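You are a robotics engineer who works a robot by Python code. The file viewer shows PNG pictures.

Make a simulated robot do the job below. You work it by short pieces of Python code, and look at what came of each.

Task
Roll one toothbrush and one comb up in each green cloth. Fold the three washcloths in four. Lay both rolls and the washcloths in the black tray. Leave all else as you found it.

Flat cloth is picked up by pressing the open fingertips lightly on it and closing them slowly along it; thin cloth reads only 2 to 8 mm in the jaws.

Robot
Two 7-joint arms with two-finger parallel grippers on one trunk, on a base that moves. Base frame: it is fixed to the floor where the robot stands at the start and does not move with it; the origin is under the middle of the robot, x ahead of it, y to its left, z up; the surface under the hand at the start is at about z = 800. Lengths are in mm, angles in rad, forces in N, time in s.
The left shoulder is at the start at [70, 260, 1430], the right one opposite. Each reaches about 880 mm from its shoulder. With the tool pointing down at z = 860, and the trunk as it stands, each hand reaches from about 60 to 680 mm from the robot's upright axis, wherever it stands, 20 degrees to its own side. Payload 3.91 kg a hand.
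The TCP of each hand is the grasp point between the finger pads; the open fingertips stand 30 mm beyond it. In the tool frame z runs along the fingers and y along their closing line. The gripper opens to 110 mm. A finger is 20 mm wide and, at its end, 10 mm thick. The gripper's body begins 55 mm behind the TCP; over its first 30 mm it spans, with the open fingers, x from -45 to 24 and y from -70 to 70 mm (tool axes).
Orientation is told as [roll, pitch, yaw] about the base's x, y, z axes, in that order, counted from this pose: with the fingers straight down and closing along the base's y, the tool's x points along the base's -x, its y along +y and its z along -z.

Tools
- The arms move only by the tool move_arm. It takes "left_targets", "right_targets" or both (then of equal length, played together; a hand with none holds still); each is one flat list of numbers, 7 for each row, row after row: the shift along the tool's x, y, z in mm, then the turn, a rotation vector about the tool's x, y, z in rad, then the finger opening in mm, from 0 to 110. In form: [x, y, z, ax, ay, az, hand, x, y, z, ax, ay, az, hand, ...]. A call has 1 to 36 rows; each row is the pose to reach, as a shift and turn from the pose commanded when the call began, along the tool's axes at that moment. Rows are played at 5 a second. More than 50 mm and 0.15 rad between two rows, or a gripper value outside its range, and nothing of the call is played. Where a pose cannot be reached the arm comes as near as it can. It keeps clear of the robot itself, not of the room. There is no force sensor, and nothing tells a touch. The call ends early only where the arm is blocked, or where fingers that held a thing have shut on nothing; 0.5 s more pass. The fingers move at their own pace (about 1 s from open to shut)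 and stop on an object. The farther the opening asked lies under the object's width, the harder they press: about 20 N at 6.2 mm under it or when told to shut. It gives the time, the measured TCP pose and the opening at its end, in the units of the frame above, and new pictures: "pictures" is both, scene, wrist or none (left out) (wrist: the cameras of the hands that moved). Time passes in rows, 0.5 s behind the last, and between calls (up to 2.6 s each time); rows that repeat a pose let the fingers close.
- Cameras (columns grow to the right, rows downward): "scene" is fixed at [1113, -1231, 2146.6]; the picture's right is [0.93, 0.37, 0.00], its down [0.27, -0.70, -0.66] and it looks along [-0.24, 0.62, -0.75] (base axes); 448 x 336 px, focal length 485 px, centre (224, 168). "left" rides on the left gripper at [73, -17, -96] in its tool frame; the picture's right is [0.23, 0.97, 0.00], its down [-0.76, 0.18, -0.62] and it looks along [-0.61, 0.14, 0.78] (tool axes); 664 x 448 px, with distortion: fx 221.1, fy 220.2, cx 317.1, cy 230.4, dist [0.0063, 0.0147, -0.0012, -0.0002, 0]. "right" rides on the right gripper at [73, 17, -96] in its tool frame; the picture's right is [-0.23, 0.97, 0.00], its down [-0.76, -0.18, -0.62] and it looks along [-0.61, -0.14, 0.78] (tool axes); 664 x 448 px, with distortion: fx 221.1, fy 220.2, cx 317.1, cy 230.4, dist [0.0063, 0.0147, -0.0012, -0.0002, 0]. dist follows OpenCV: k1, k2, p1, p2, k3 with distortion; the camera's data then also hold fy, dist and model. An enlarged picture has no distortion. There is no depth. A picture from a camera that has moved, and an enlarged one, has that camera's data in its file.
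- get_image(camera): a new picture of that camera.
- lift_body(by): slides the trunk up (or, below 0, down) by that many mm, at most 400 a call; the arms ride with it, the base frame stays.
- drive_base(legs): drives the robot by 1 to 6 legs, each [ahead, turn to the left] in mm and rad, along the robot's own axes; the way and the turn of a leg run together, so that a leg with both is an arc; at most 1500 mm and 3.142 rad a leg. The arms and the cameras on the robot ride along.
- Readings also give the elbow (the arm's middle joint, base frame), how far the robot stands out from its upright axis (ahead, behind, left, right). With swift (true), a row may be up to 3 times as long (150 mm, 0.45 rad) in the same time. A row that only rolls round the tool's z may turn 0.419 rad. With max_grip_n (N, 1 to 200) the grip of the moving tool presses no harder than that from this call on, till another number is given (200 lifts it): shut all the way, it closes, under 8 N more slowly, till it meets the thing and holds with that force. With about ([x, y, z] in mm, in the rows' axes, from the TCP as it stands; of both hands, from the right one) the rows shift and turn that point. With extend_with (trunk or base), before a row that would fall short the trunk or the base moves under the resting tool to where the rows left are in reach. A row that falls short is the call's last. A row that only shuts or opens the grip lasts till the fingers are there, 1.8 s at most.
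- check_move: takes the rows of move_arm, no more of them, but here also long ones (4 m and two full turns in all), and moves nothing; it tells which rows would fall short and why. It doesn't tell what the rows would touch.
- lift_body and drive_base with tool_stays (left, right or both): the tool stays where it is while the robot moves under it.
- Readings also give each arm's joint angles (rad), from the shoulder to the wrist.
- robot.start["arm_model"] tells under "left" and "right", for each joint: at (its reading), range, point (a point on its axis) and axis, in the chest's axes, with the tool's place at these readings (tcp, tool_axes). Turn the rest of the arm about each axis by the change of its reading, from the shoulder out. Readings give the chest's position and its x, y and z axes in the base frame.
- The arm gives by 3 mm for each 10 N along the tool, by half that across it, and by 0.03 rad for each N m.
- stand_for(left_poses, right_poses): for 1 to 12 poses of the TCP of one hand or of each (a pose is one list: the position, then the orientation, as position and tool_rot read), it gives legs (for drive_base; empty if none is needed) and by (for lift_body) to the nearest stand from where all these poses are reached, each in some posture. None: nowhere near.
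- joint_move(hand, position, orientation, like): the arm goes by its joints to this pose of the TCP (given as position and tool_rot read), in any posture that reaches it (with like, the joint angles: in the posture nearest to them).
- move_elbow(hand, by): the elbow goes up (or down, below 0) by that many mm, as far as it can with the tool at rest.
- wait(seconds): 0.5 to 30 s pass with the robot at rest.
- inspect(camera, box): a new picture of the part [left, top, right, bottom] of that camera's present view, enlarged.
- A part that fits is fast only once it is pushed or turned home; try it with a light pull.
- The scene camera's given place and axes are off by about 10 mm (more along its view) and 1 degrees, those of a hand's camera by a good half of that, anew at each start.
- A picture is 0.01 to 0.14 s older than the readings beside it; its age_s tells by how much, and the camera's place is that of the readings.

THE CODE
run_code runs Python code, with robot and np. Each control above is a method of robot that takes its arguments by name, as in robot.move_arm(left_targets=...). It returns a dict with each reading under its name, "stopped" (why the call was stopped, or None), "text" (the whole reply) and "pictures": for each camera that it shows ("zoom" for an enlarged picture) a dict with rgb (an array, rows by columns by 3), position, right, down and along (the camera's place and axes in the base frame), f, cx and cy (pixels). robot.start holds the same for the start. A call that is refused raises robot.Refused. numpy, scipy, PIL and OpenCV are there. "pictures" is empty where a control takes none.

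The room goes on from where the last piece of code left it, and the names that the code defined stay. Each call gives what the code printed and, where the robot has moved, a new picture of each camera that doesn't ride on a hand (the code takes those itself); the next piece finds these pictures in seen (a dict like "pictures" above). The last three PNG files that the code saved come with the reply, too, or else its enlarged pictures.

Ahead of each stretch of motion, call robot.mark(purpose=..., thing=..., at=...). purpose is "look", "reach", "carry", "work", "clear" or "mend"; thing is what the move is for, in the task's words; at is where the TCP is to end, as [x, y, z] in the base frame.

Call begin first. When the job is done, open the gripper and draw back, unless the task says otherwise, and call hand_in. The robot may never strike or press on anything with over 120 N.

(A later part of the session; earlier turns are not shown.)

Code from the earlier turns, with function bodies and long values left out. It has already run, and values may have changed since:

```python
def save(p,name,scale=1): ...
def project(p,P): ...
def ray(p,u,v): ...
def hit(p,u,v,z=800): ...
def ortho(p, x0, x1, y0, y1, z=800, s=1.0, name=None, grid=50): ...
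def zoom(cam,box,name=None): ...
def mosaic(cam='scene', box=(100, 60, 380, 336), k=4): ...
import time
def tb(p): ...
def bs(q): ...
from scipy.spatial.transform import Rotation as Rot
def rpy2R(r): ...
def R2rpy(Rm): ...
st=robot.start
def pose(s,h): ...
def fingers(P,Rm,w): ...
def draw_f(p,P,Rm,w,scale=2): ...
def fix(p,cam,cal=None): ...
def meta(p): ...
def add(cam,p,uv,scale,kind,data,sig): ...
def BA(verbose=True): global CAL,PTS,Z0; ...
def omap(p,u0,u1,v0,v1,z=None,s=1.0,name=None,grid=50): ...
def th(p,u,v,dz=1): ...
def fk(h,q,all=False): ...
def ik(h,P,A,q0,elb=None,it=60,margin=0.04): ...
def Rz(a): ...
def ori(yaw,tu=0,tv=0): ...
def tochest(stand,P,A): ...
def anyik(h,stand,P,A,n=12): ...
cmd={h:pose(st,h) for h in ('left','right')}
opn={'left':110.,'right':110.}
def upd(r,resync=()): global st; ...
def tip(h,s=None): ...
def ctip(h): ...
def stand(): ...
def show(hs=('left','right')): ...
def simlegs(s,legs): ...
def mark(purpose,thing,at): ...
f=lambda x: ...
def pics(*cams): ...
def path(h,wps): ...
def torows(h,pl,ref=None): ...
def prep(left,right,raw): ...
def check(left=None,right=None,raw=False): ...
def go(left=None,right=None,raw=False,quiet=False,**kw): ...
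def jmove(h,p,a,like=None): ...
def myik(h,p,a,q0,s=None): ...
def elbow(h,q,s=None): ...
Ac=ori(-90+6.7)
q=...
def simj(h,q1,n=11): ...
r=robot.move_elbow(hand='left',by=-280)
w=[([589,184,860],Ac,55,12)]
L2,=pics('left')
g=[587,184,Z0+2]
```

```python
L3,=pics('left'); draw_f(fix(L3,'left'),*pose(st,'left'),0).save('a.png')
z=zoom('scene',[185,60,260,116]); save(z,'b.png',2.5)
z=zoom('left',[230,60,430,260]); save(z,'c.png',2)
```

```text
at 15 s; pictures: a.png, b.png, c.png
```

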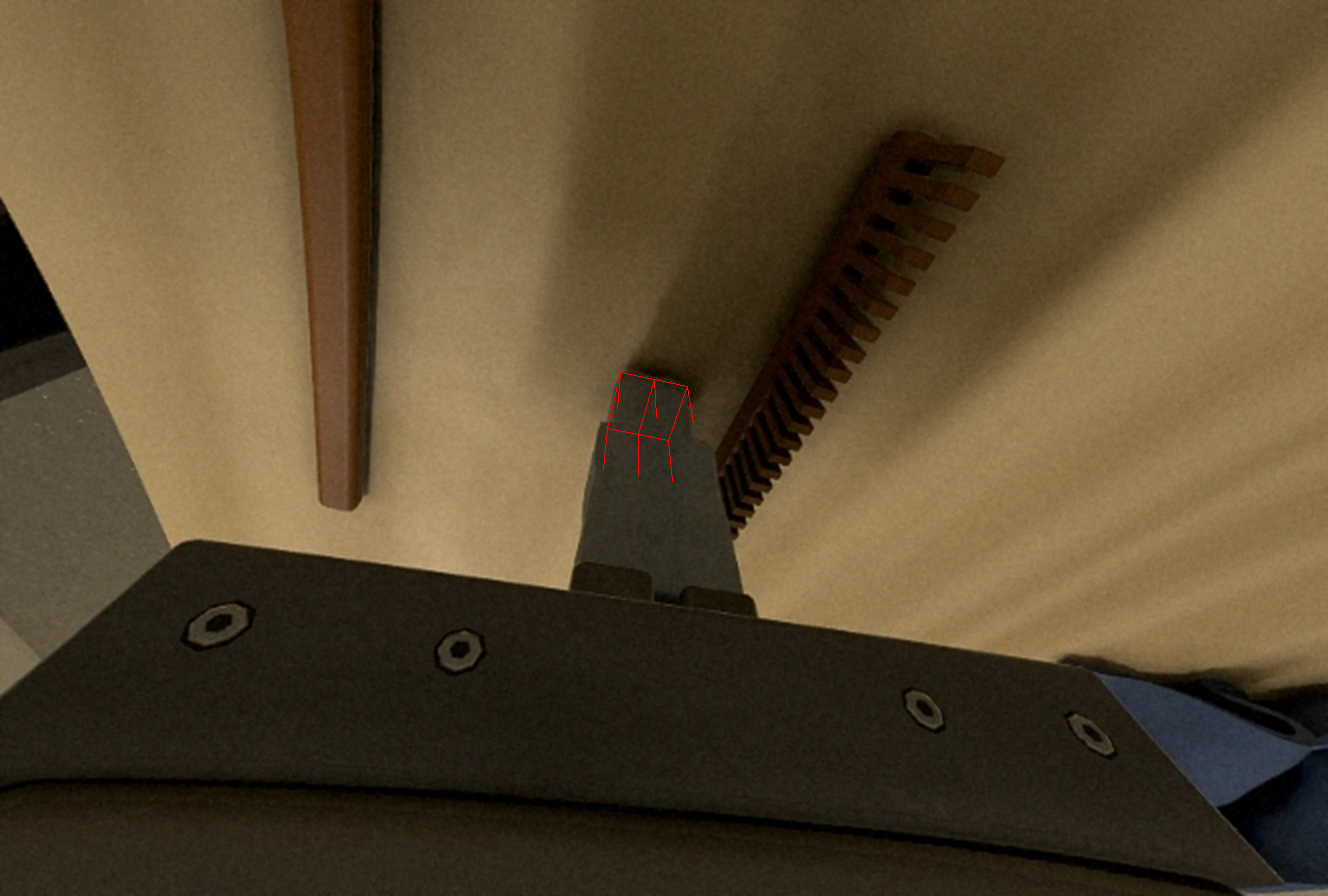

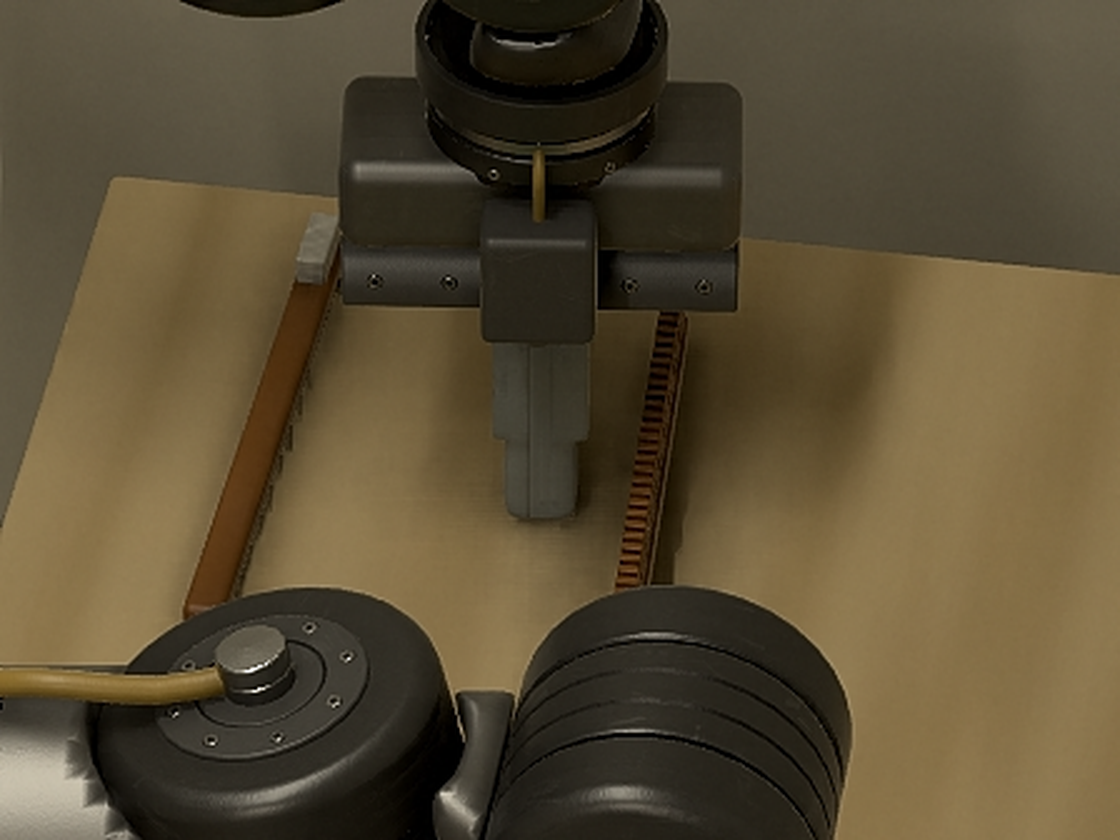

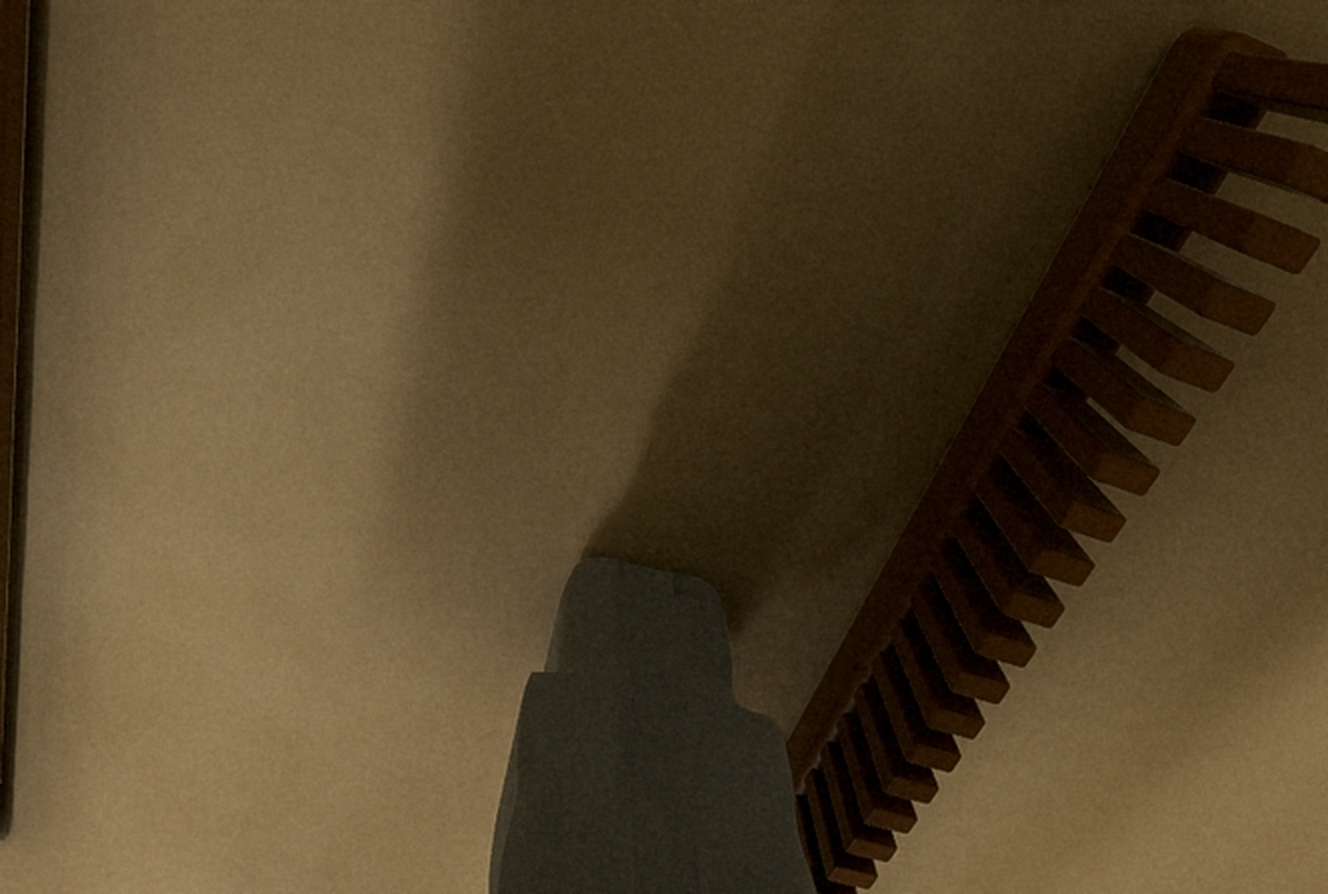

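```python
omap(fix(L3,'left'),560,660,80,280,z=Z0+29,s=6,name='a.png',grid=10)
z=zoom('scene',[185,60,260,116])
omap(fix(z,'scene'),560,660,80,280,z=Z0+29,s=6,name='b.png',grid=10)
omap(fix(L3,'left'),470,660,80,280,z=Z0+7,s=5,name='c.png',grid=10)
```

```text
at 15 s; pictures: a.png, b.png, c.png
```

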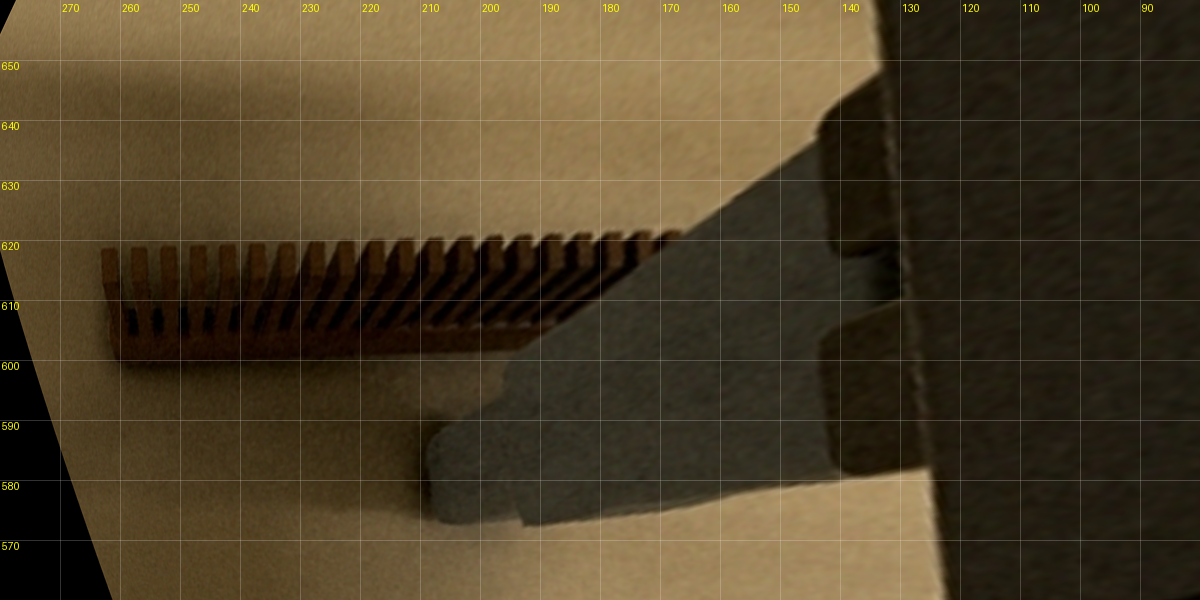

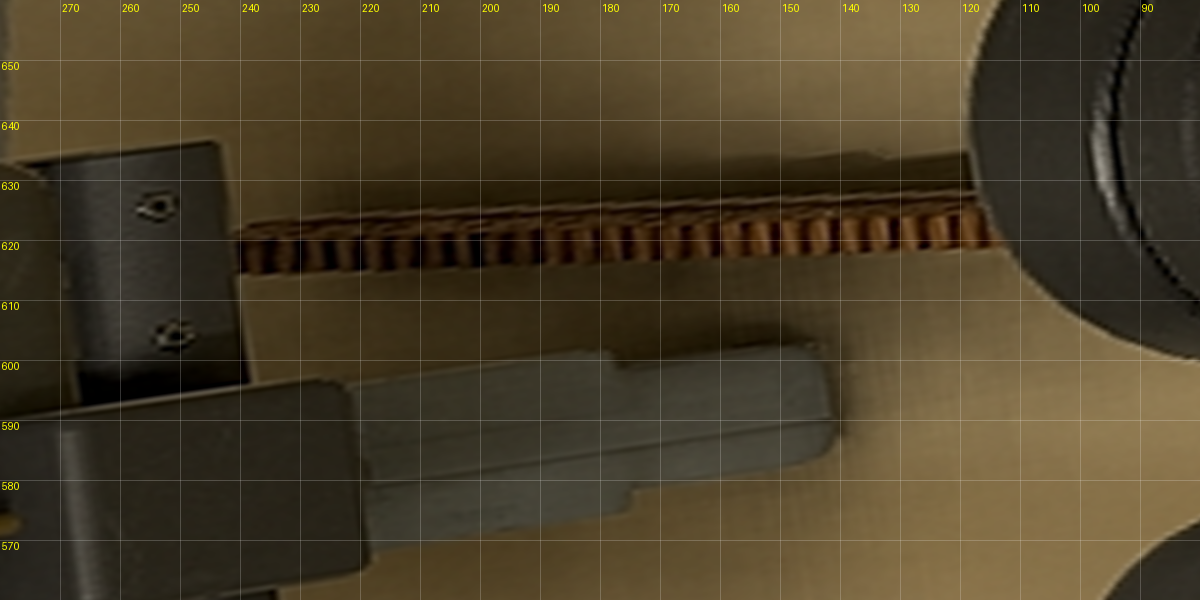

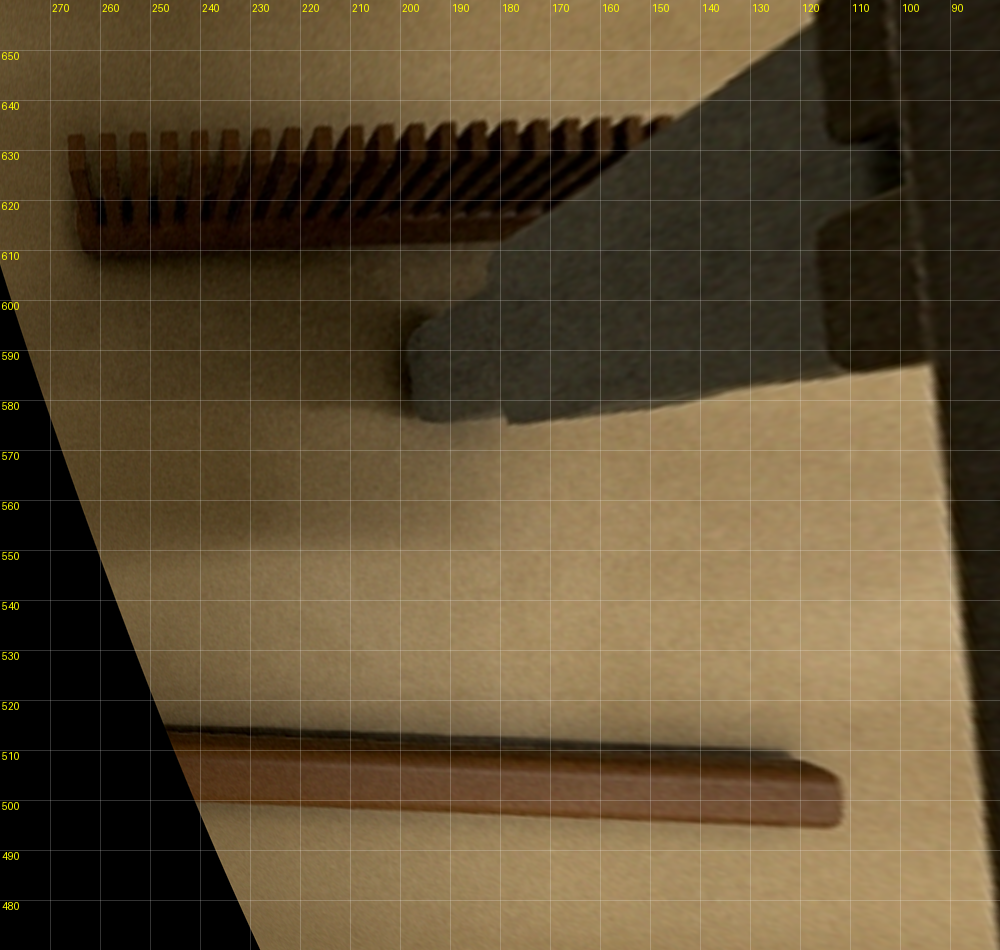

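```python
Ac=ori(-90+1.9)
mark('mend','comb',[618.5,185,Z0+44])
g=[618.5,185,Z0+14]
go(left=[([588,184,Z0+38],Ac,14,2),([603,184.5,Z0+48],Ac,28,1),([618,185,Z0+40],Ac,28,1),(g,Ac,26,2),(g,Ac,20,1),(g,Ac,0,4),(g,Ac,0,1)],max_grip_n=10)
L4,=pics('left'); save(L4,'a.png',2)
```

```text
["left joints allow a turn about the tool's z of: [4.189, -2.967]"]
left tip [619.  184.7 812.6] err [ 0.5 -0.3 -0. ] rot err [-0.2 -0.   0.2] w 7.3 q [ 0.19  0.01  0.07  1.38 -0.13 -1.57 -1.46] elb [ 309.  180. 1064.]
t 18.6 stand [ 131.6  -81.8   -1.2 1429.5]
wall s 4.3
at 19 s; pictures: scene, a.png
```

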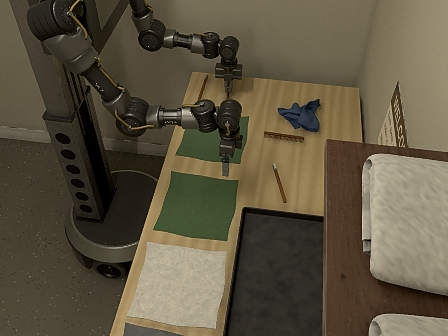

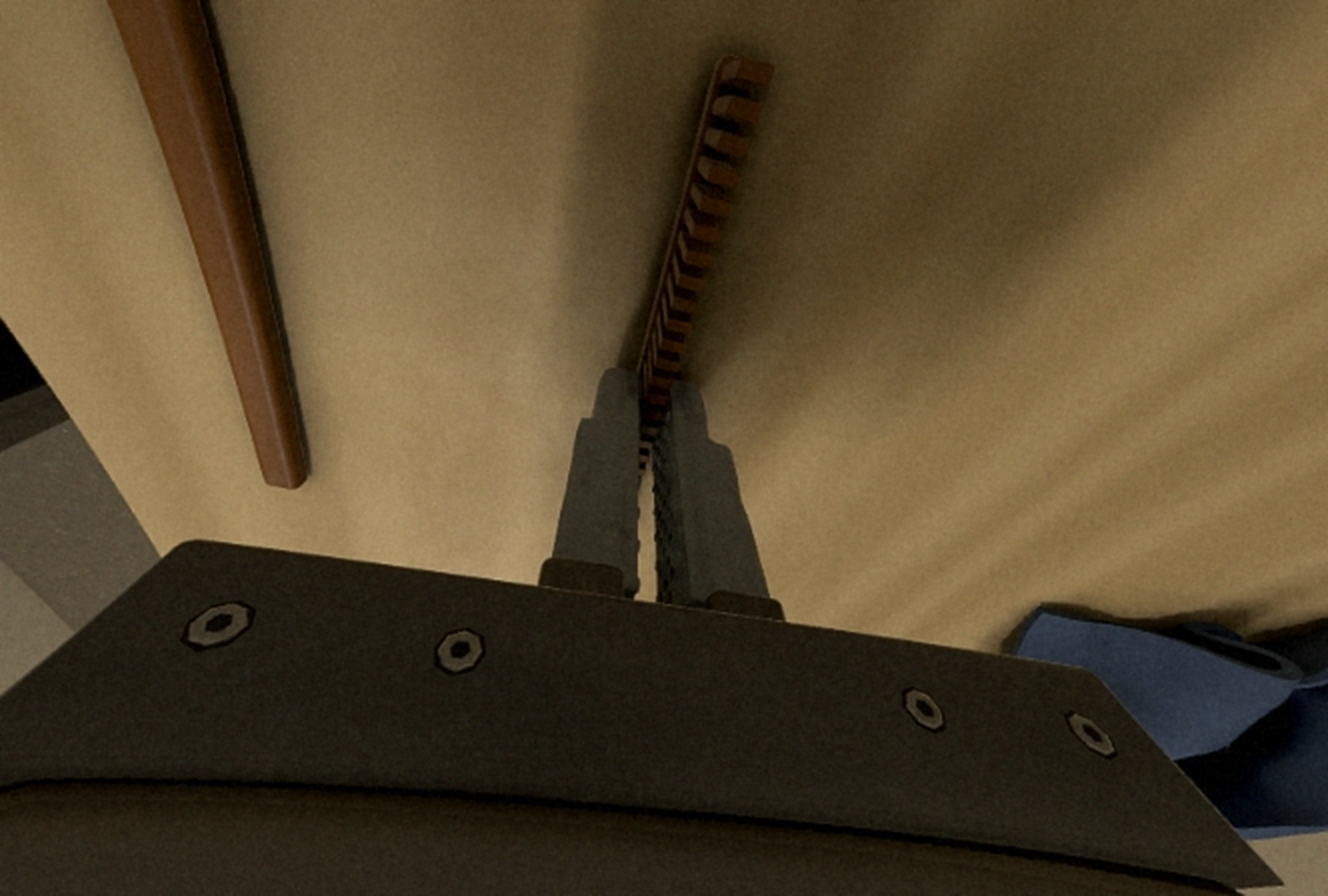

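```python
Ap=ori(-91,45)
mark('carry','comb',np.array([563,-79,Z0+16.5])-30*Ap[:,2])
go(left=[([612,165,Z0+50],ori(-89,4),0,2),([572,-50,Z0+48],ori(-91,40),0,6),([563,-79,Z0+16.5],Ap,0,3)])
L5,=pics('left'); save(L5,'a.png',2)
```

```text
["left joints allow a turn about the tool's z of: [4.887, -1.396]"]
left tip [563.1 -79.3 815.1] err [ 0.1 -0.3  0. ] rot err [0.1 0.2 0. ] w 7.3 q [ 0.17  0.03 -1.36  1.3   1.03 -0.86 -1.14] elb [ 278.  156. 1058.]
t 21.3 stand [ 131.7  -81.8   -1.2 1429.8]
wall s 4.6
at 21 s; pictures: scene, a.png
```

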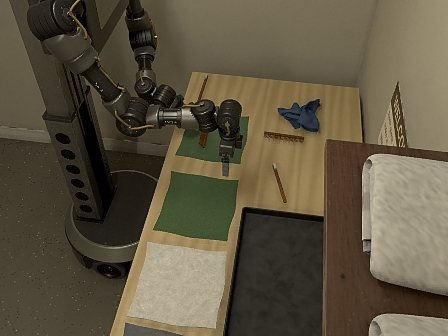

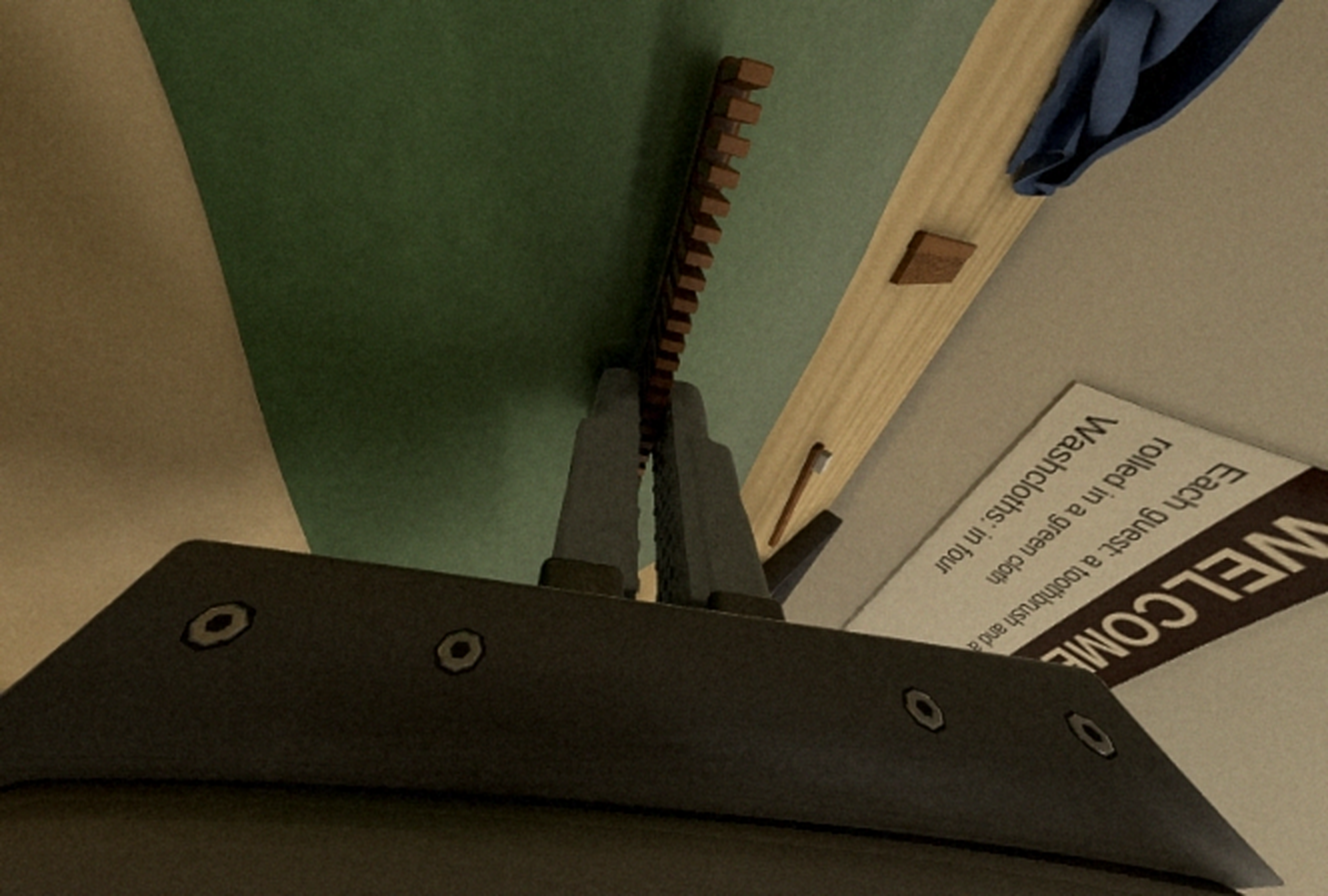

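```python
mark('clear','comb',[520,-70,Z0+60])
go(left=[([563,-79,Z0+17.5],Ap,15,1),([563,-79,Z0+17.5],Ap,15,1),([540,-79,Z0+22],Ap,17,3),([520,-60,Z0+50],ori(-91,38),24,2)],quiet=True)
Ab=ori(-92.1)
mark('reach','toothbrush',[504,200,Z0+31])
g=[504,200,Z0+1.5]
go(left=[([504,180,Z0+45],ori(-92,4),32,7),(g,Ab,30,3),(g,Ab,26,1),(g,Ab,3,6),(g,Ab,3,1)],max_grip_n=10)
L6,=pics('left'); save(L6,'a.png',2)
z=zoom('scene',[170,90,270,165]); omap(fix(z,'scene'),440,760,-250,100,z=Z0+9,s=3,name='b.png',grid=10)
```

```text
["left joints allow a turn about the tool's z of: [5.236, -2.094]"]
Traceback (most recent call last):
  File "code22", line 7, in <module>
    go(left=[([504,180,Z0+45],ori(-92,4),32,7),(g,Ab,30,3),(g,Ab,26,1),(g,Ab,3,6),(g,Ab,3,1)],max_grip_n=10)
    ~~^^^^^^^^^^^^^^^^^^^^^^^^^^^^^^^^^^^^^^^^^^^^^^^^^^^^^^^^^^^^^^^^^^^^^^^^^^^^^^^^^^^^^^^^^^^^^^^^^^^^^^
  File "code13", line 37, in go
    assert kw.get('swift') or (mx[0]<=50 and mx[1]<=.15),(h,mx)
           ^^^^^^^^^^^^^^^^^^^^^^^^^^^^^^^^^^^^^^^^^^^^^
AssertionError: ('left', [np.float64(51.49908856573438), 0.12268115014643904])
at 23 s; pictures: scene
```

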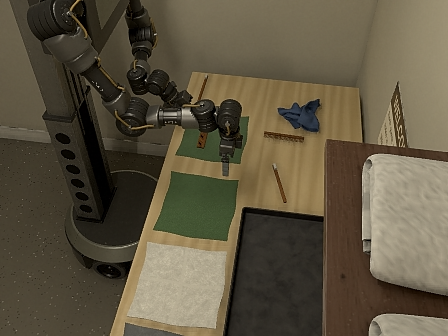

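```python
def prep(left,right,raw,lim=(49.5,.148)):
    W={h:w for h,w in (('left',left),('right',right)) if w}
    if raw: pls=dict(W)
    else:
        W={h:[list(x) for x in w] for h,w in W.items()}
        sync=len(W)==2 and [x[3] for x in W['left']]==[x[3] for x in W['right']]
        for it in range(60):
            pls={h:path(h,w) for h,w in W.items()}; bad=None
            for h,pl in pls.items():
                lp,la=ctip(h); ends=np.cumsum([x[3] for x in W[h]])
                for i,(p,a,_) in enumerate(pl):
                    if np.linalg.norm((p-30*a[:,2])-(lp-30*la[:,2]))>lim[0] or Rot.from_matrix(a@la.T).magnitude()>lim[1]:
                        bad=(h,int(np.searchsorted(ends,i+1))); break
                    lp,la=p,a
                if bad: break
            if not bad: break
            for h in (W if sync else [bad[0]]): W[h][bad[1]][3]+=1
    n=max(len(p) for p in pls.values())
    for h in pls: pls[h]=pls[h]+[pls[h][-1]]*(n-len(pls[h]))
    return pls,n
go(left=[([504,180,Z0+45],ori(-92,4),32,7),(g,Ab,30,3),(g,Ab,26,1),(g,Ab,3,6),(g,Ab,3,1)],max_grip_n=10)
L6,=pics('left'); save(L6,'a.png',2)
z=zoom('scene',[170,90,270,165]); omap(fix(z,'scene'),440,760,-250,100,z=Z0+9,s=3,name='b.png',grid=10)
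```

```text
["left joints allow a turn about the tool's z of: [2.443, -5.934]"]
left tip [503.7 199.4 800.4] err [-0.3 -0.6  0.3] rot err [-0.2  0.  -0.1] w 11.4 q [-0.11 -0.01  0.04  1.68  0.25 -1.58 -1.88] elb [ 197.  176. 1050.]
t 28.1 stand [ 131.6  -81.8   -1.2 1429.7]
wall s 4.2
at 28 s; pictures: scene, a.png, b.png
```

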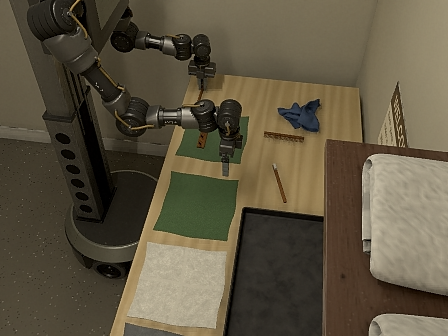

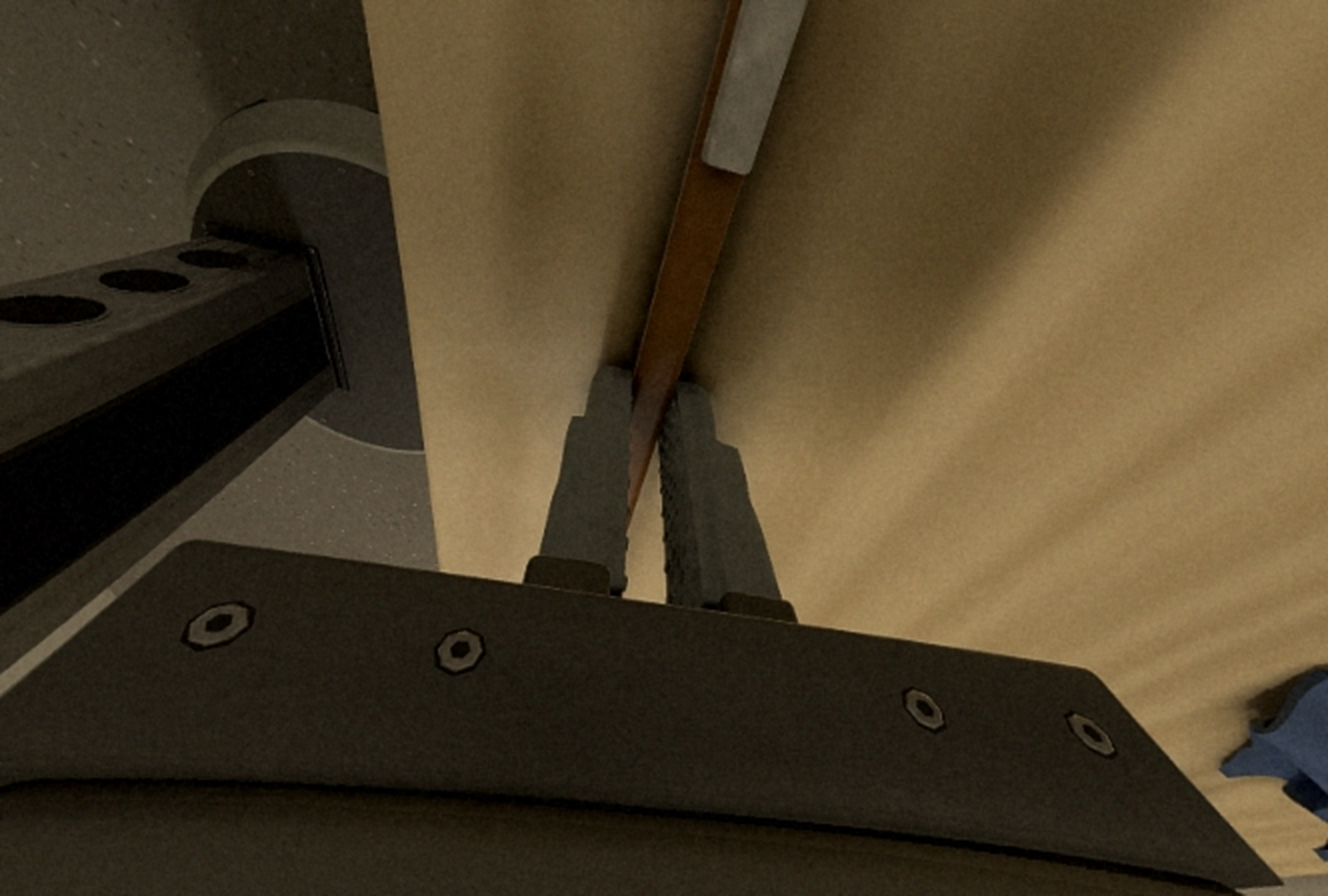

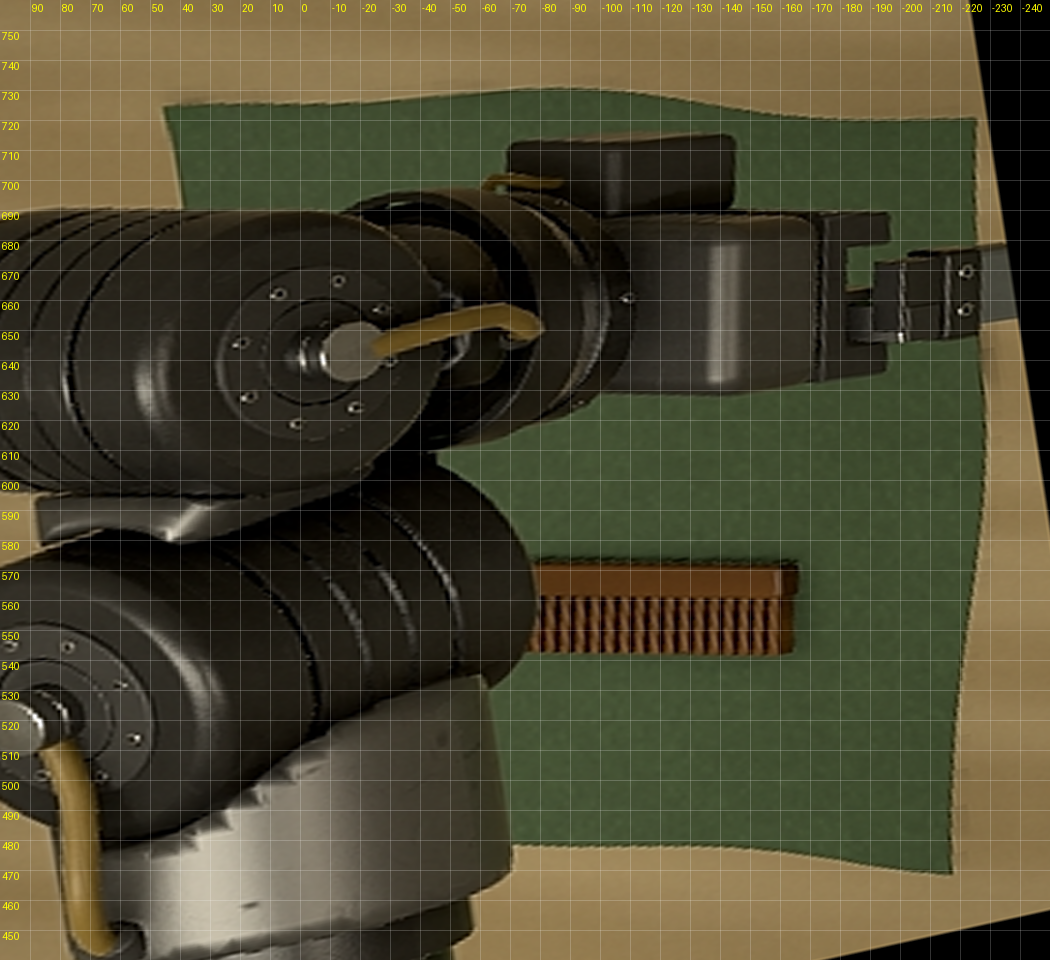

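```python
AL=ori(-90); AR=ori(90)
mark('carry','toothbrush',[557,-81,Z0+43])
wl=[([508,185,Z0+38],ori(-92),3,2),([555,-65,Z0+40],ori(-90.3),3,8),([557,-81,Z0+13],AL,3,3)]
wr=[([670,-315,Z0+112],ori(10),100,2),([520,-262,Z0+80],ori(80),45,8),([505,-250,Z0+72],AR,34,3)]
check(wl,wr)
go(wl,wr)
L7,R7=pics('left','right'); save(L7,'a.png',2); save(R7,'b.png',2)
```

```text
left rows 15 max step [33.335, 0.004]
right rows 15 max step [19.542, 0.139]
right hand would fall short: row 4, 5, 6, 7, 8, 9, 10, 11, 12, 13, 14, 15 (row 4: the arm would meet the robot's body; short by 15.0 mm and 0.122 rad; another posture of the arm reaches the last pose; with extend_with the robot looks for a place from which the rows are in reach)
["right hand out of reach, approached as far as the arm can: row 4 (row 4: the arm would meet the robot's body; short by 15.0 mm and 0.122 rad)", "left joints allow a turn about the tool's z of: [2.094, -5.236]", "right joints allow a turn about the tool's z of: [4.189, 0.0]"]
left tip [515.6 148.1 837. ] err [-41.4 229.1  25.4] rot err [-0.1  0.1 -1.7] w 11.4 q [-0.08  0.05 -0.18  1.78  0.28 -1.7  -1.68] elb [ 210.  189. 1050.]
right tip [ 659.1 -311.7  907.2] err [154.1 -61.7  36.6] rot err [  0.2   0.1 -73.6] w 88.9 q [ 0.4  -0.13  0.26  1.39 -0.88 -1.85  0.36] elb [ 371. -306. 1095.]
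t 30.7 stand [ 132.   -82.    -1.2 1429.6]
wall s 3.7
at 31 s; pictures: scene, a.png, b.png
```

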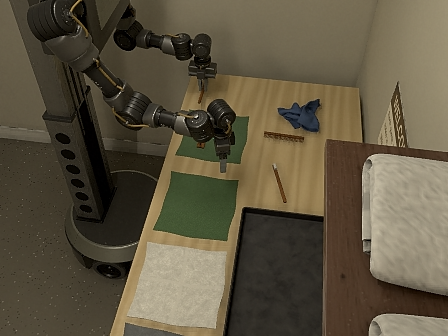

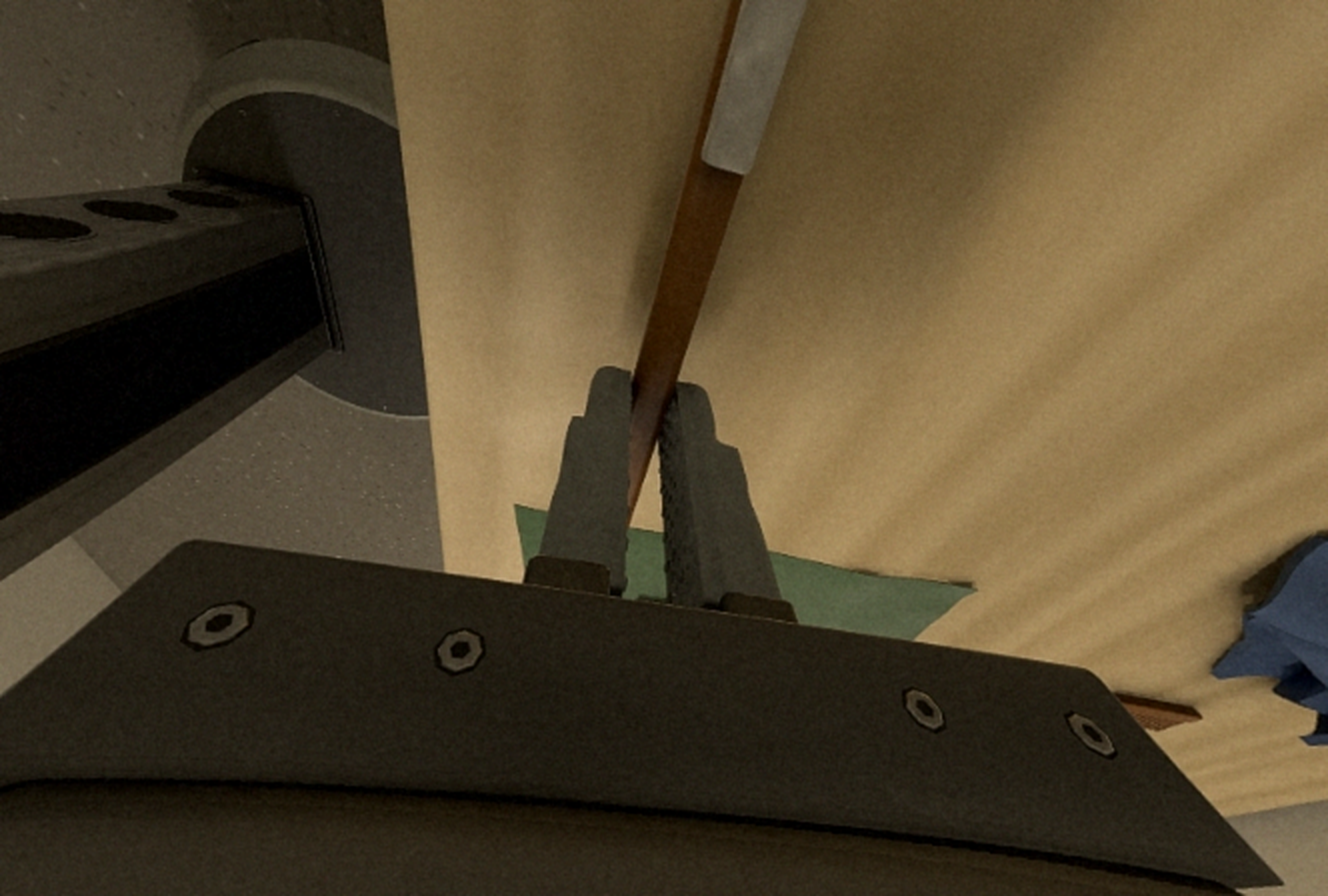

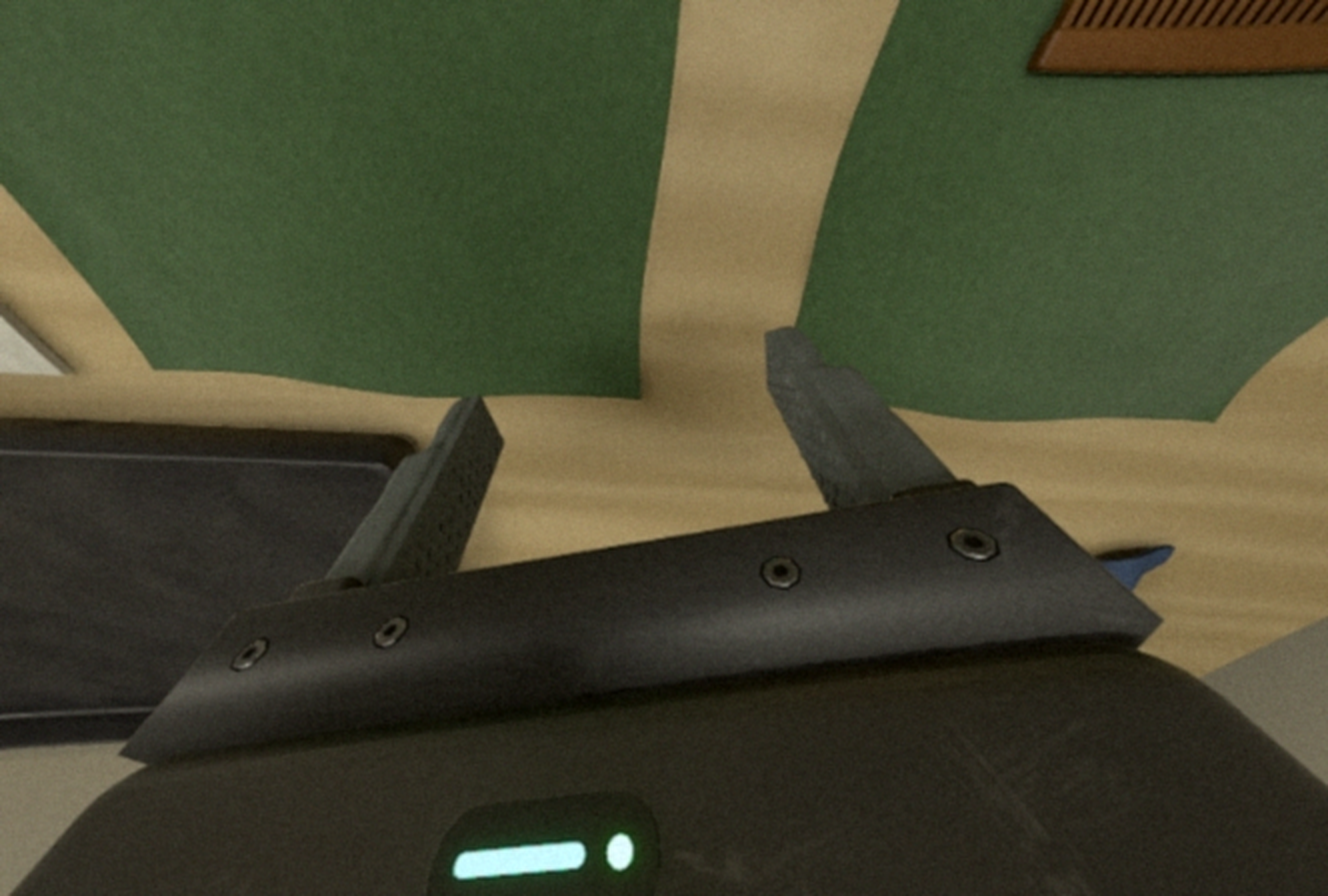

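```python
def resync(*hs):
    for h in hs or ('left','right'): cmd[h]=pose(st,h)
resync(); opn['right']=89.
def check(left=None,right=None,raw=False,verbose=True,**k):
    pls,n=prep(left,right,raw); kw=dict(k)
    idx=np.unique(np.round(np.linspace(0,n-1,min(n,36))).astype(int))
    for h in pls: kw[h+'_targets']=torows(h,[pls[h][i] for i in idx])[0]
    t=robot.check_move(**kw)['text']
    ok=t.strip().startswith('every row is in reach')
    if verbose: print(n,'rows:',t)
    return ok
def go(left=None,right=None,raw=False,quiet=False,force=False,**kw):
    pls,n=prep(left,right,raw,lim=(149,.44) if kw.get('swift') else (49.5,.148))
    if not force and not check(pls.get('left'),pls.get('right'),True,verbose=False):
        check(pls.get('left'),pls.get('right'),True); raise RuntimeError('not in reach, nothing moved')
    t0=time.time()
    for i in range(0,n,36):
        k=dict(kw); ends={}
        for h in pls: k[h+'_targets'],ends[h],_=torows(h,pls[h][i:i+36])
        r=robot.move_arm(**k)
        for h in pls: cmd[h]=ends[h]; opn[h]=pls[h][i:i+36][-1][2]
        upd(r)
        extra=[l for l in r['text'].split('\n') if not l.startswith(('time','left_','right_','trunk tr','robot x','stands','chest')) and 'joints allow' not in l]
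        if extra: print(extra)
        if r['stopped'] or any('out of reach' in l for l in extra):
            show(pls.keys()); resync(*pls); raise RuntimeError('call ended early')
    if not quiet: show(pls.keys()); print('wall s',round(time.time()-t0,1))
wl=[([555,-65,Z0+40],ori(-90.3),3,8),([557,-81,Z0+13],AL,3,3)]
wr=[([640,-305,Z0+85],ori(25,14),75,3),([530,-262,Z0+60],ori(80,10),45,6),([505,-250,Z0+55],AR,34,2)]
check(wl,wr)
```

```text
13 rows: every row is in reach
at 31 s; pictures: scene
```

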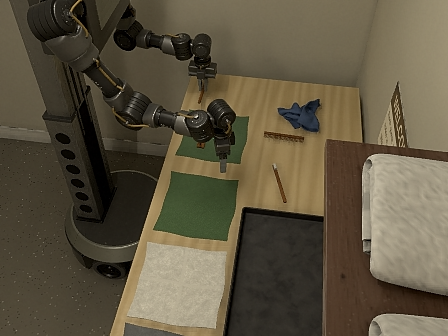

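```python
go(wl,wr)
L7,R7=pics('left','right'); save(L7,'a.png',2); save(R7,'b.png',2)
omap(fix(R7,'right'),440,640,-250,50,s=4,name='c.png',grid=10)
```

```text
left tip [556.7 -80.9 811.9] err [-0.3  0.1  0.3] rot err [ 0.2 -0.1 -0.2] w 11.4 q [ 0.22 -0.14 -0.59  1.29 -0.08 -1.54 -0.87] elb [ 310.  105. 1072.]
right tip [ 504.1 -250.6  853.9] err [-0.9 -0.6  0.3] rot err [ 0.  -0.2  0.1] w 33.8 q [-0.06 -0.08 -0.11  1.78 -0.49 -1.76 -1.01] elb [ 206. -310. 1052.]
t 36.0 stand [ 131.3  -82.8   -1.2 1429.7]
wall s 9.5
at 36 s; pictures: scene, a.png, b.png, c.png
```

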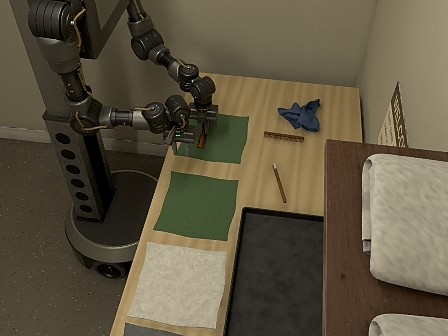

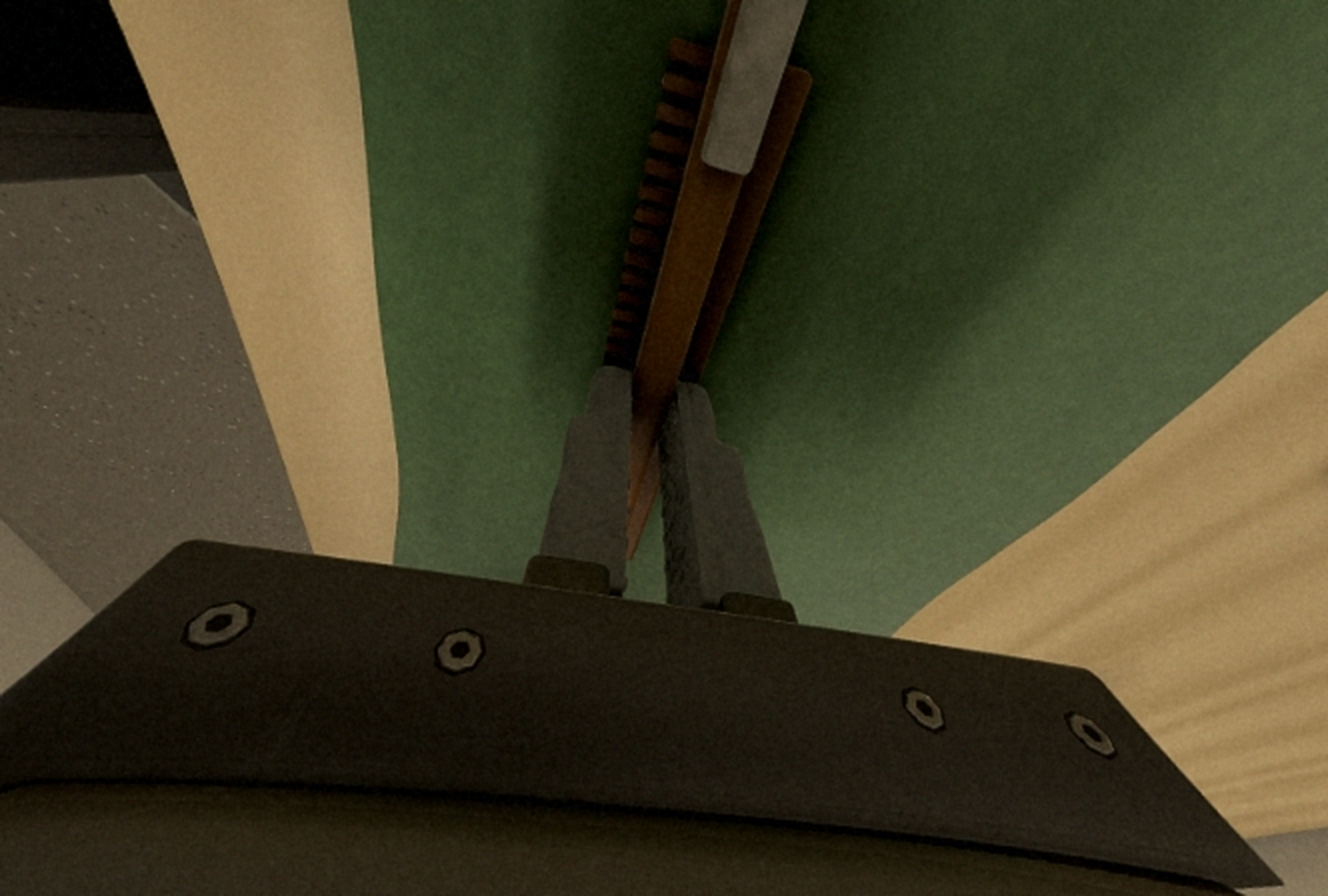

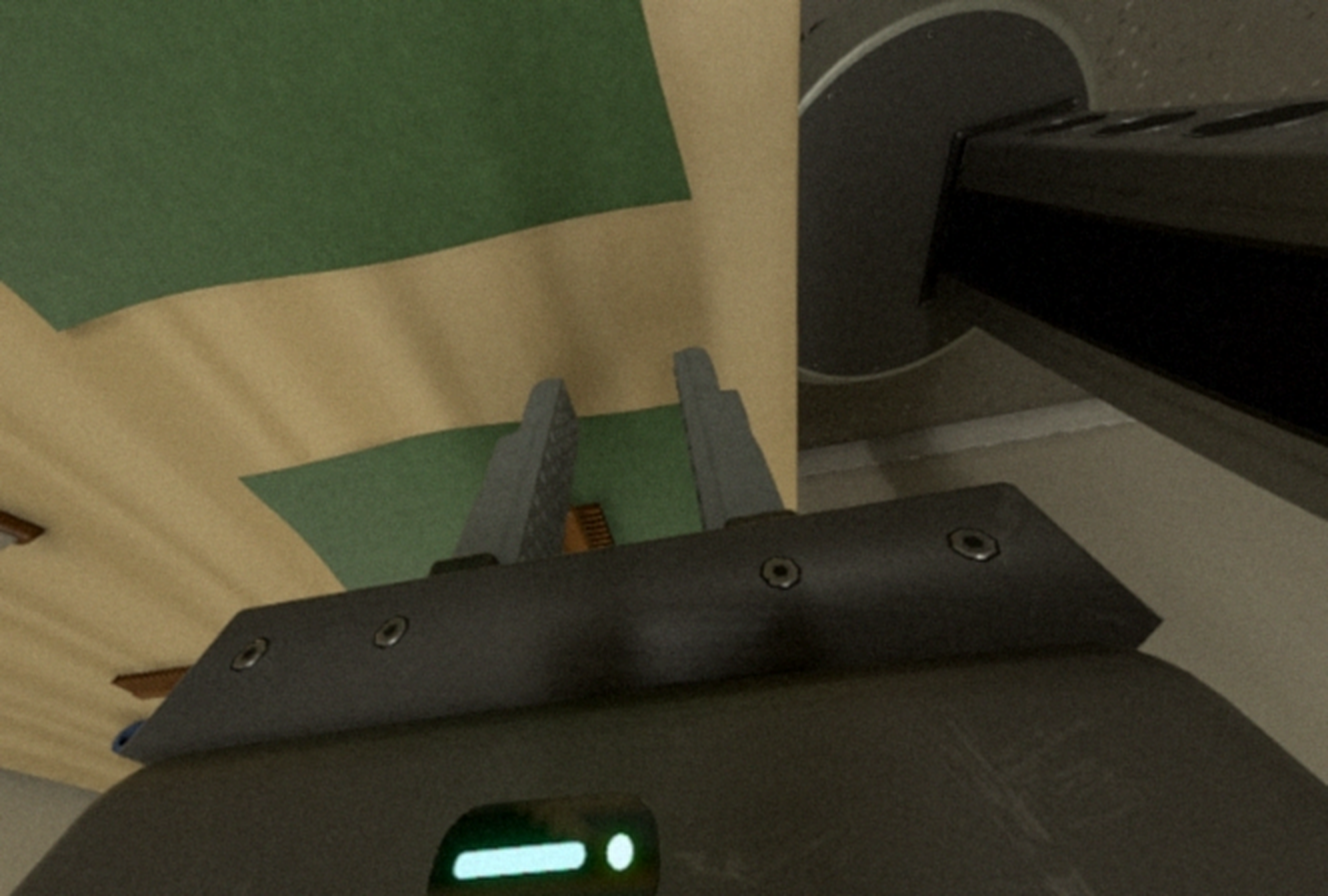

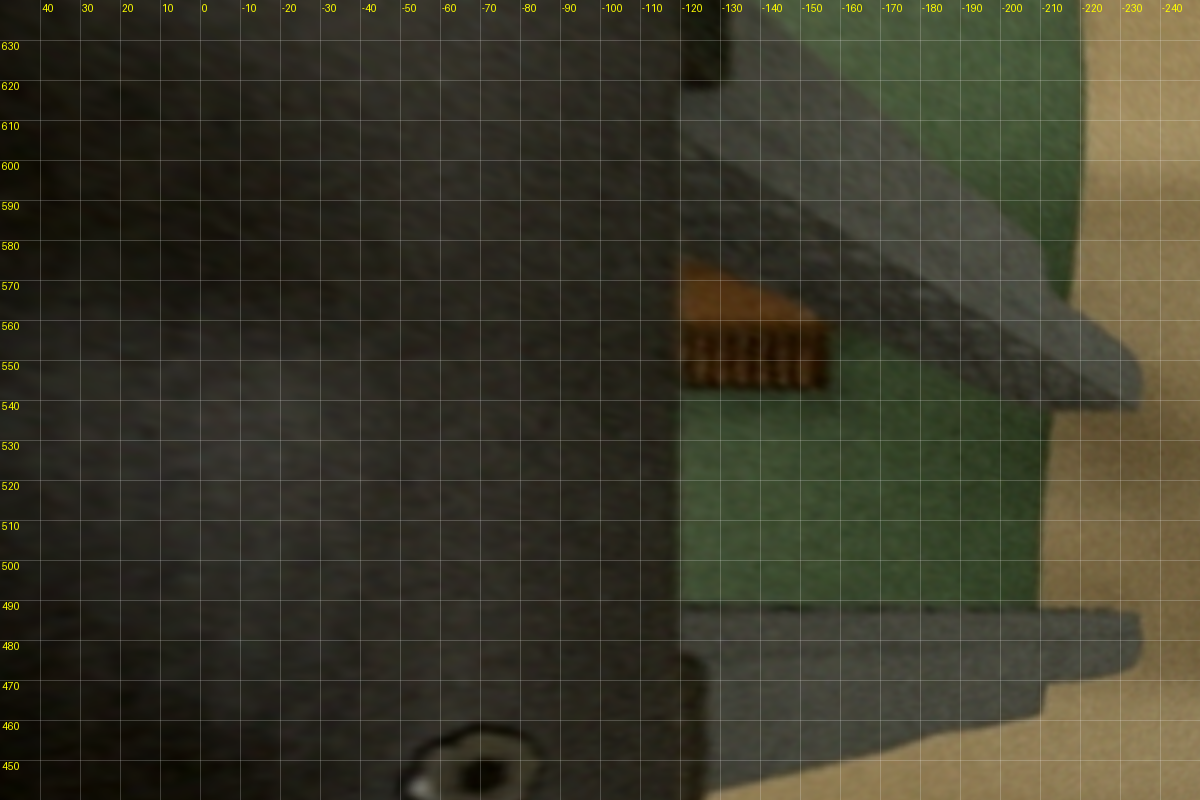

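```python
for n,uv in dict(g2nl=(691,198),g2fl=(59,331),g1fr=(240,478)).items(): add('right',R7,uv,2,'pt',n,2)
BA()
mark('clear','toothbrush',[557,-81,Z0+62])
go(left=[([557,-81,ctip('left')[0][2]],AL,22,1),([557,-81,ctip('left')[0][2]],AL,22,1),([555,-79,Z0+36],AL,30,2)],quiet=True)
mark('reach','green cloth',[500,1,Z0+30])
wl=[([506,-6,Z0+26],AL,32,3),([500,1,Z0+6],AL,32,2),([500,1,Z0],AL,32,2)]
wr=[([498,-168,Z0+26],AR,32,3),([496,-159,Z0+6],AR,32,2),([496,-159,Z0],AR,32,2)]
go(wl,wr)
L8,R8=pics('left','right'); save(L8,'a.png',2); save(R8,'b.png',2)
```

```text
left known  [-2.3  0.5]
left pt g1fl [1.6 0.2]
cost 14.415062552186793 Z0 798.4395965748447 +- 0.9997918937523573 screw [ 23.2 -63.5  24.8  45.4]
[[ 6.4  0.8 -6.1  7.1 14.2  2.1]
 [-3.3 -2.7 11.5  6.1 -9.5 -5.6]
 [ 1.8  3.7  3.4 10.7  9.1  9.3]]
[[6.6 6.2 5.3 3.5 3.7 2.5]
 [0.4 0.6 0.6 3.7 2.2 2. ]
 [0.4 0.6 0.6 4.1 2.9 2.1]]
left tip [499.9   1.3 801. ] err [-0.1  0.3  2.6] rot err [ 0.2 -0.  -0.2] w 30.4 q [ 0.01  0.   -0.49  1.57 -0.13 -1.57 -0.93] elb [ 236.  161. 1052.]
right tip [ 495.5 -158.9  801.2] err [-0.5  0.1  2.8] rot err [-0.1 -0.1  0.1] w 30.9 q [ 0.04 -0.02 -0.49  1.52 -0.42 -1.57 -0.69] elb [ 240. -323. 1053.]
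t 39.2 stand [ 130.5  -81.9   -1.2 1429.9]
wall s 3.3
at 39 s; pictures: scene, a.png, b.png
```

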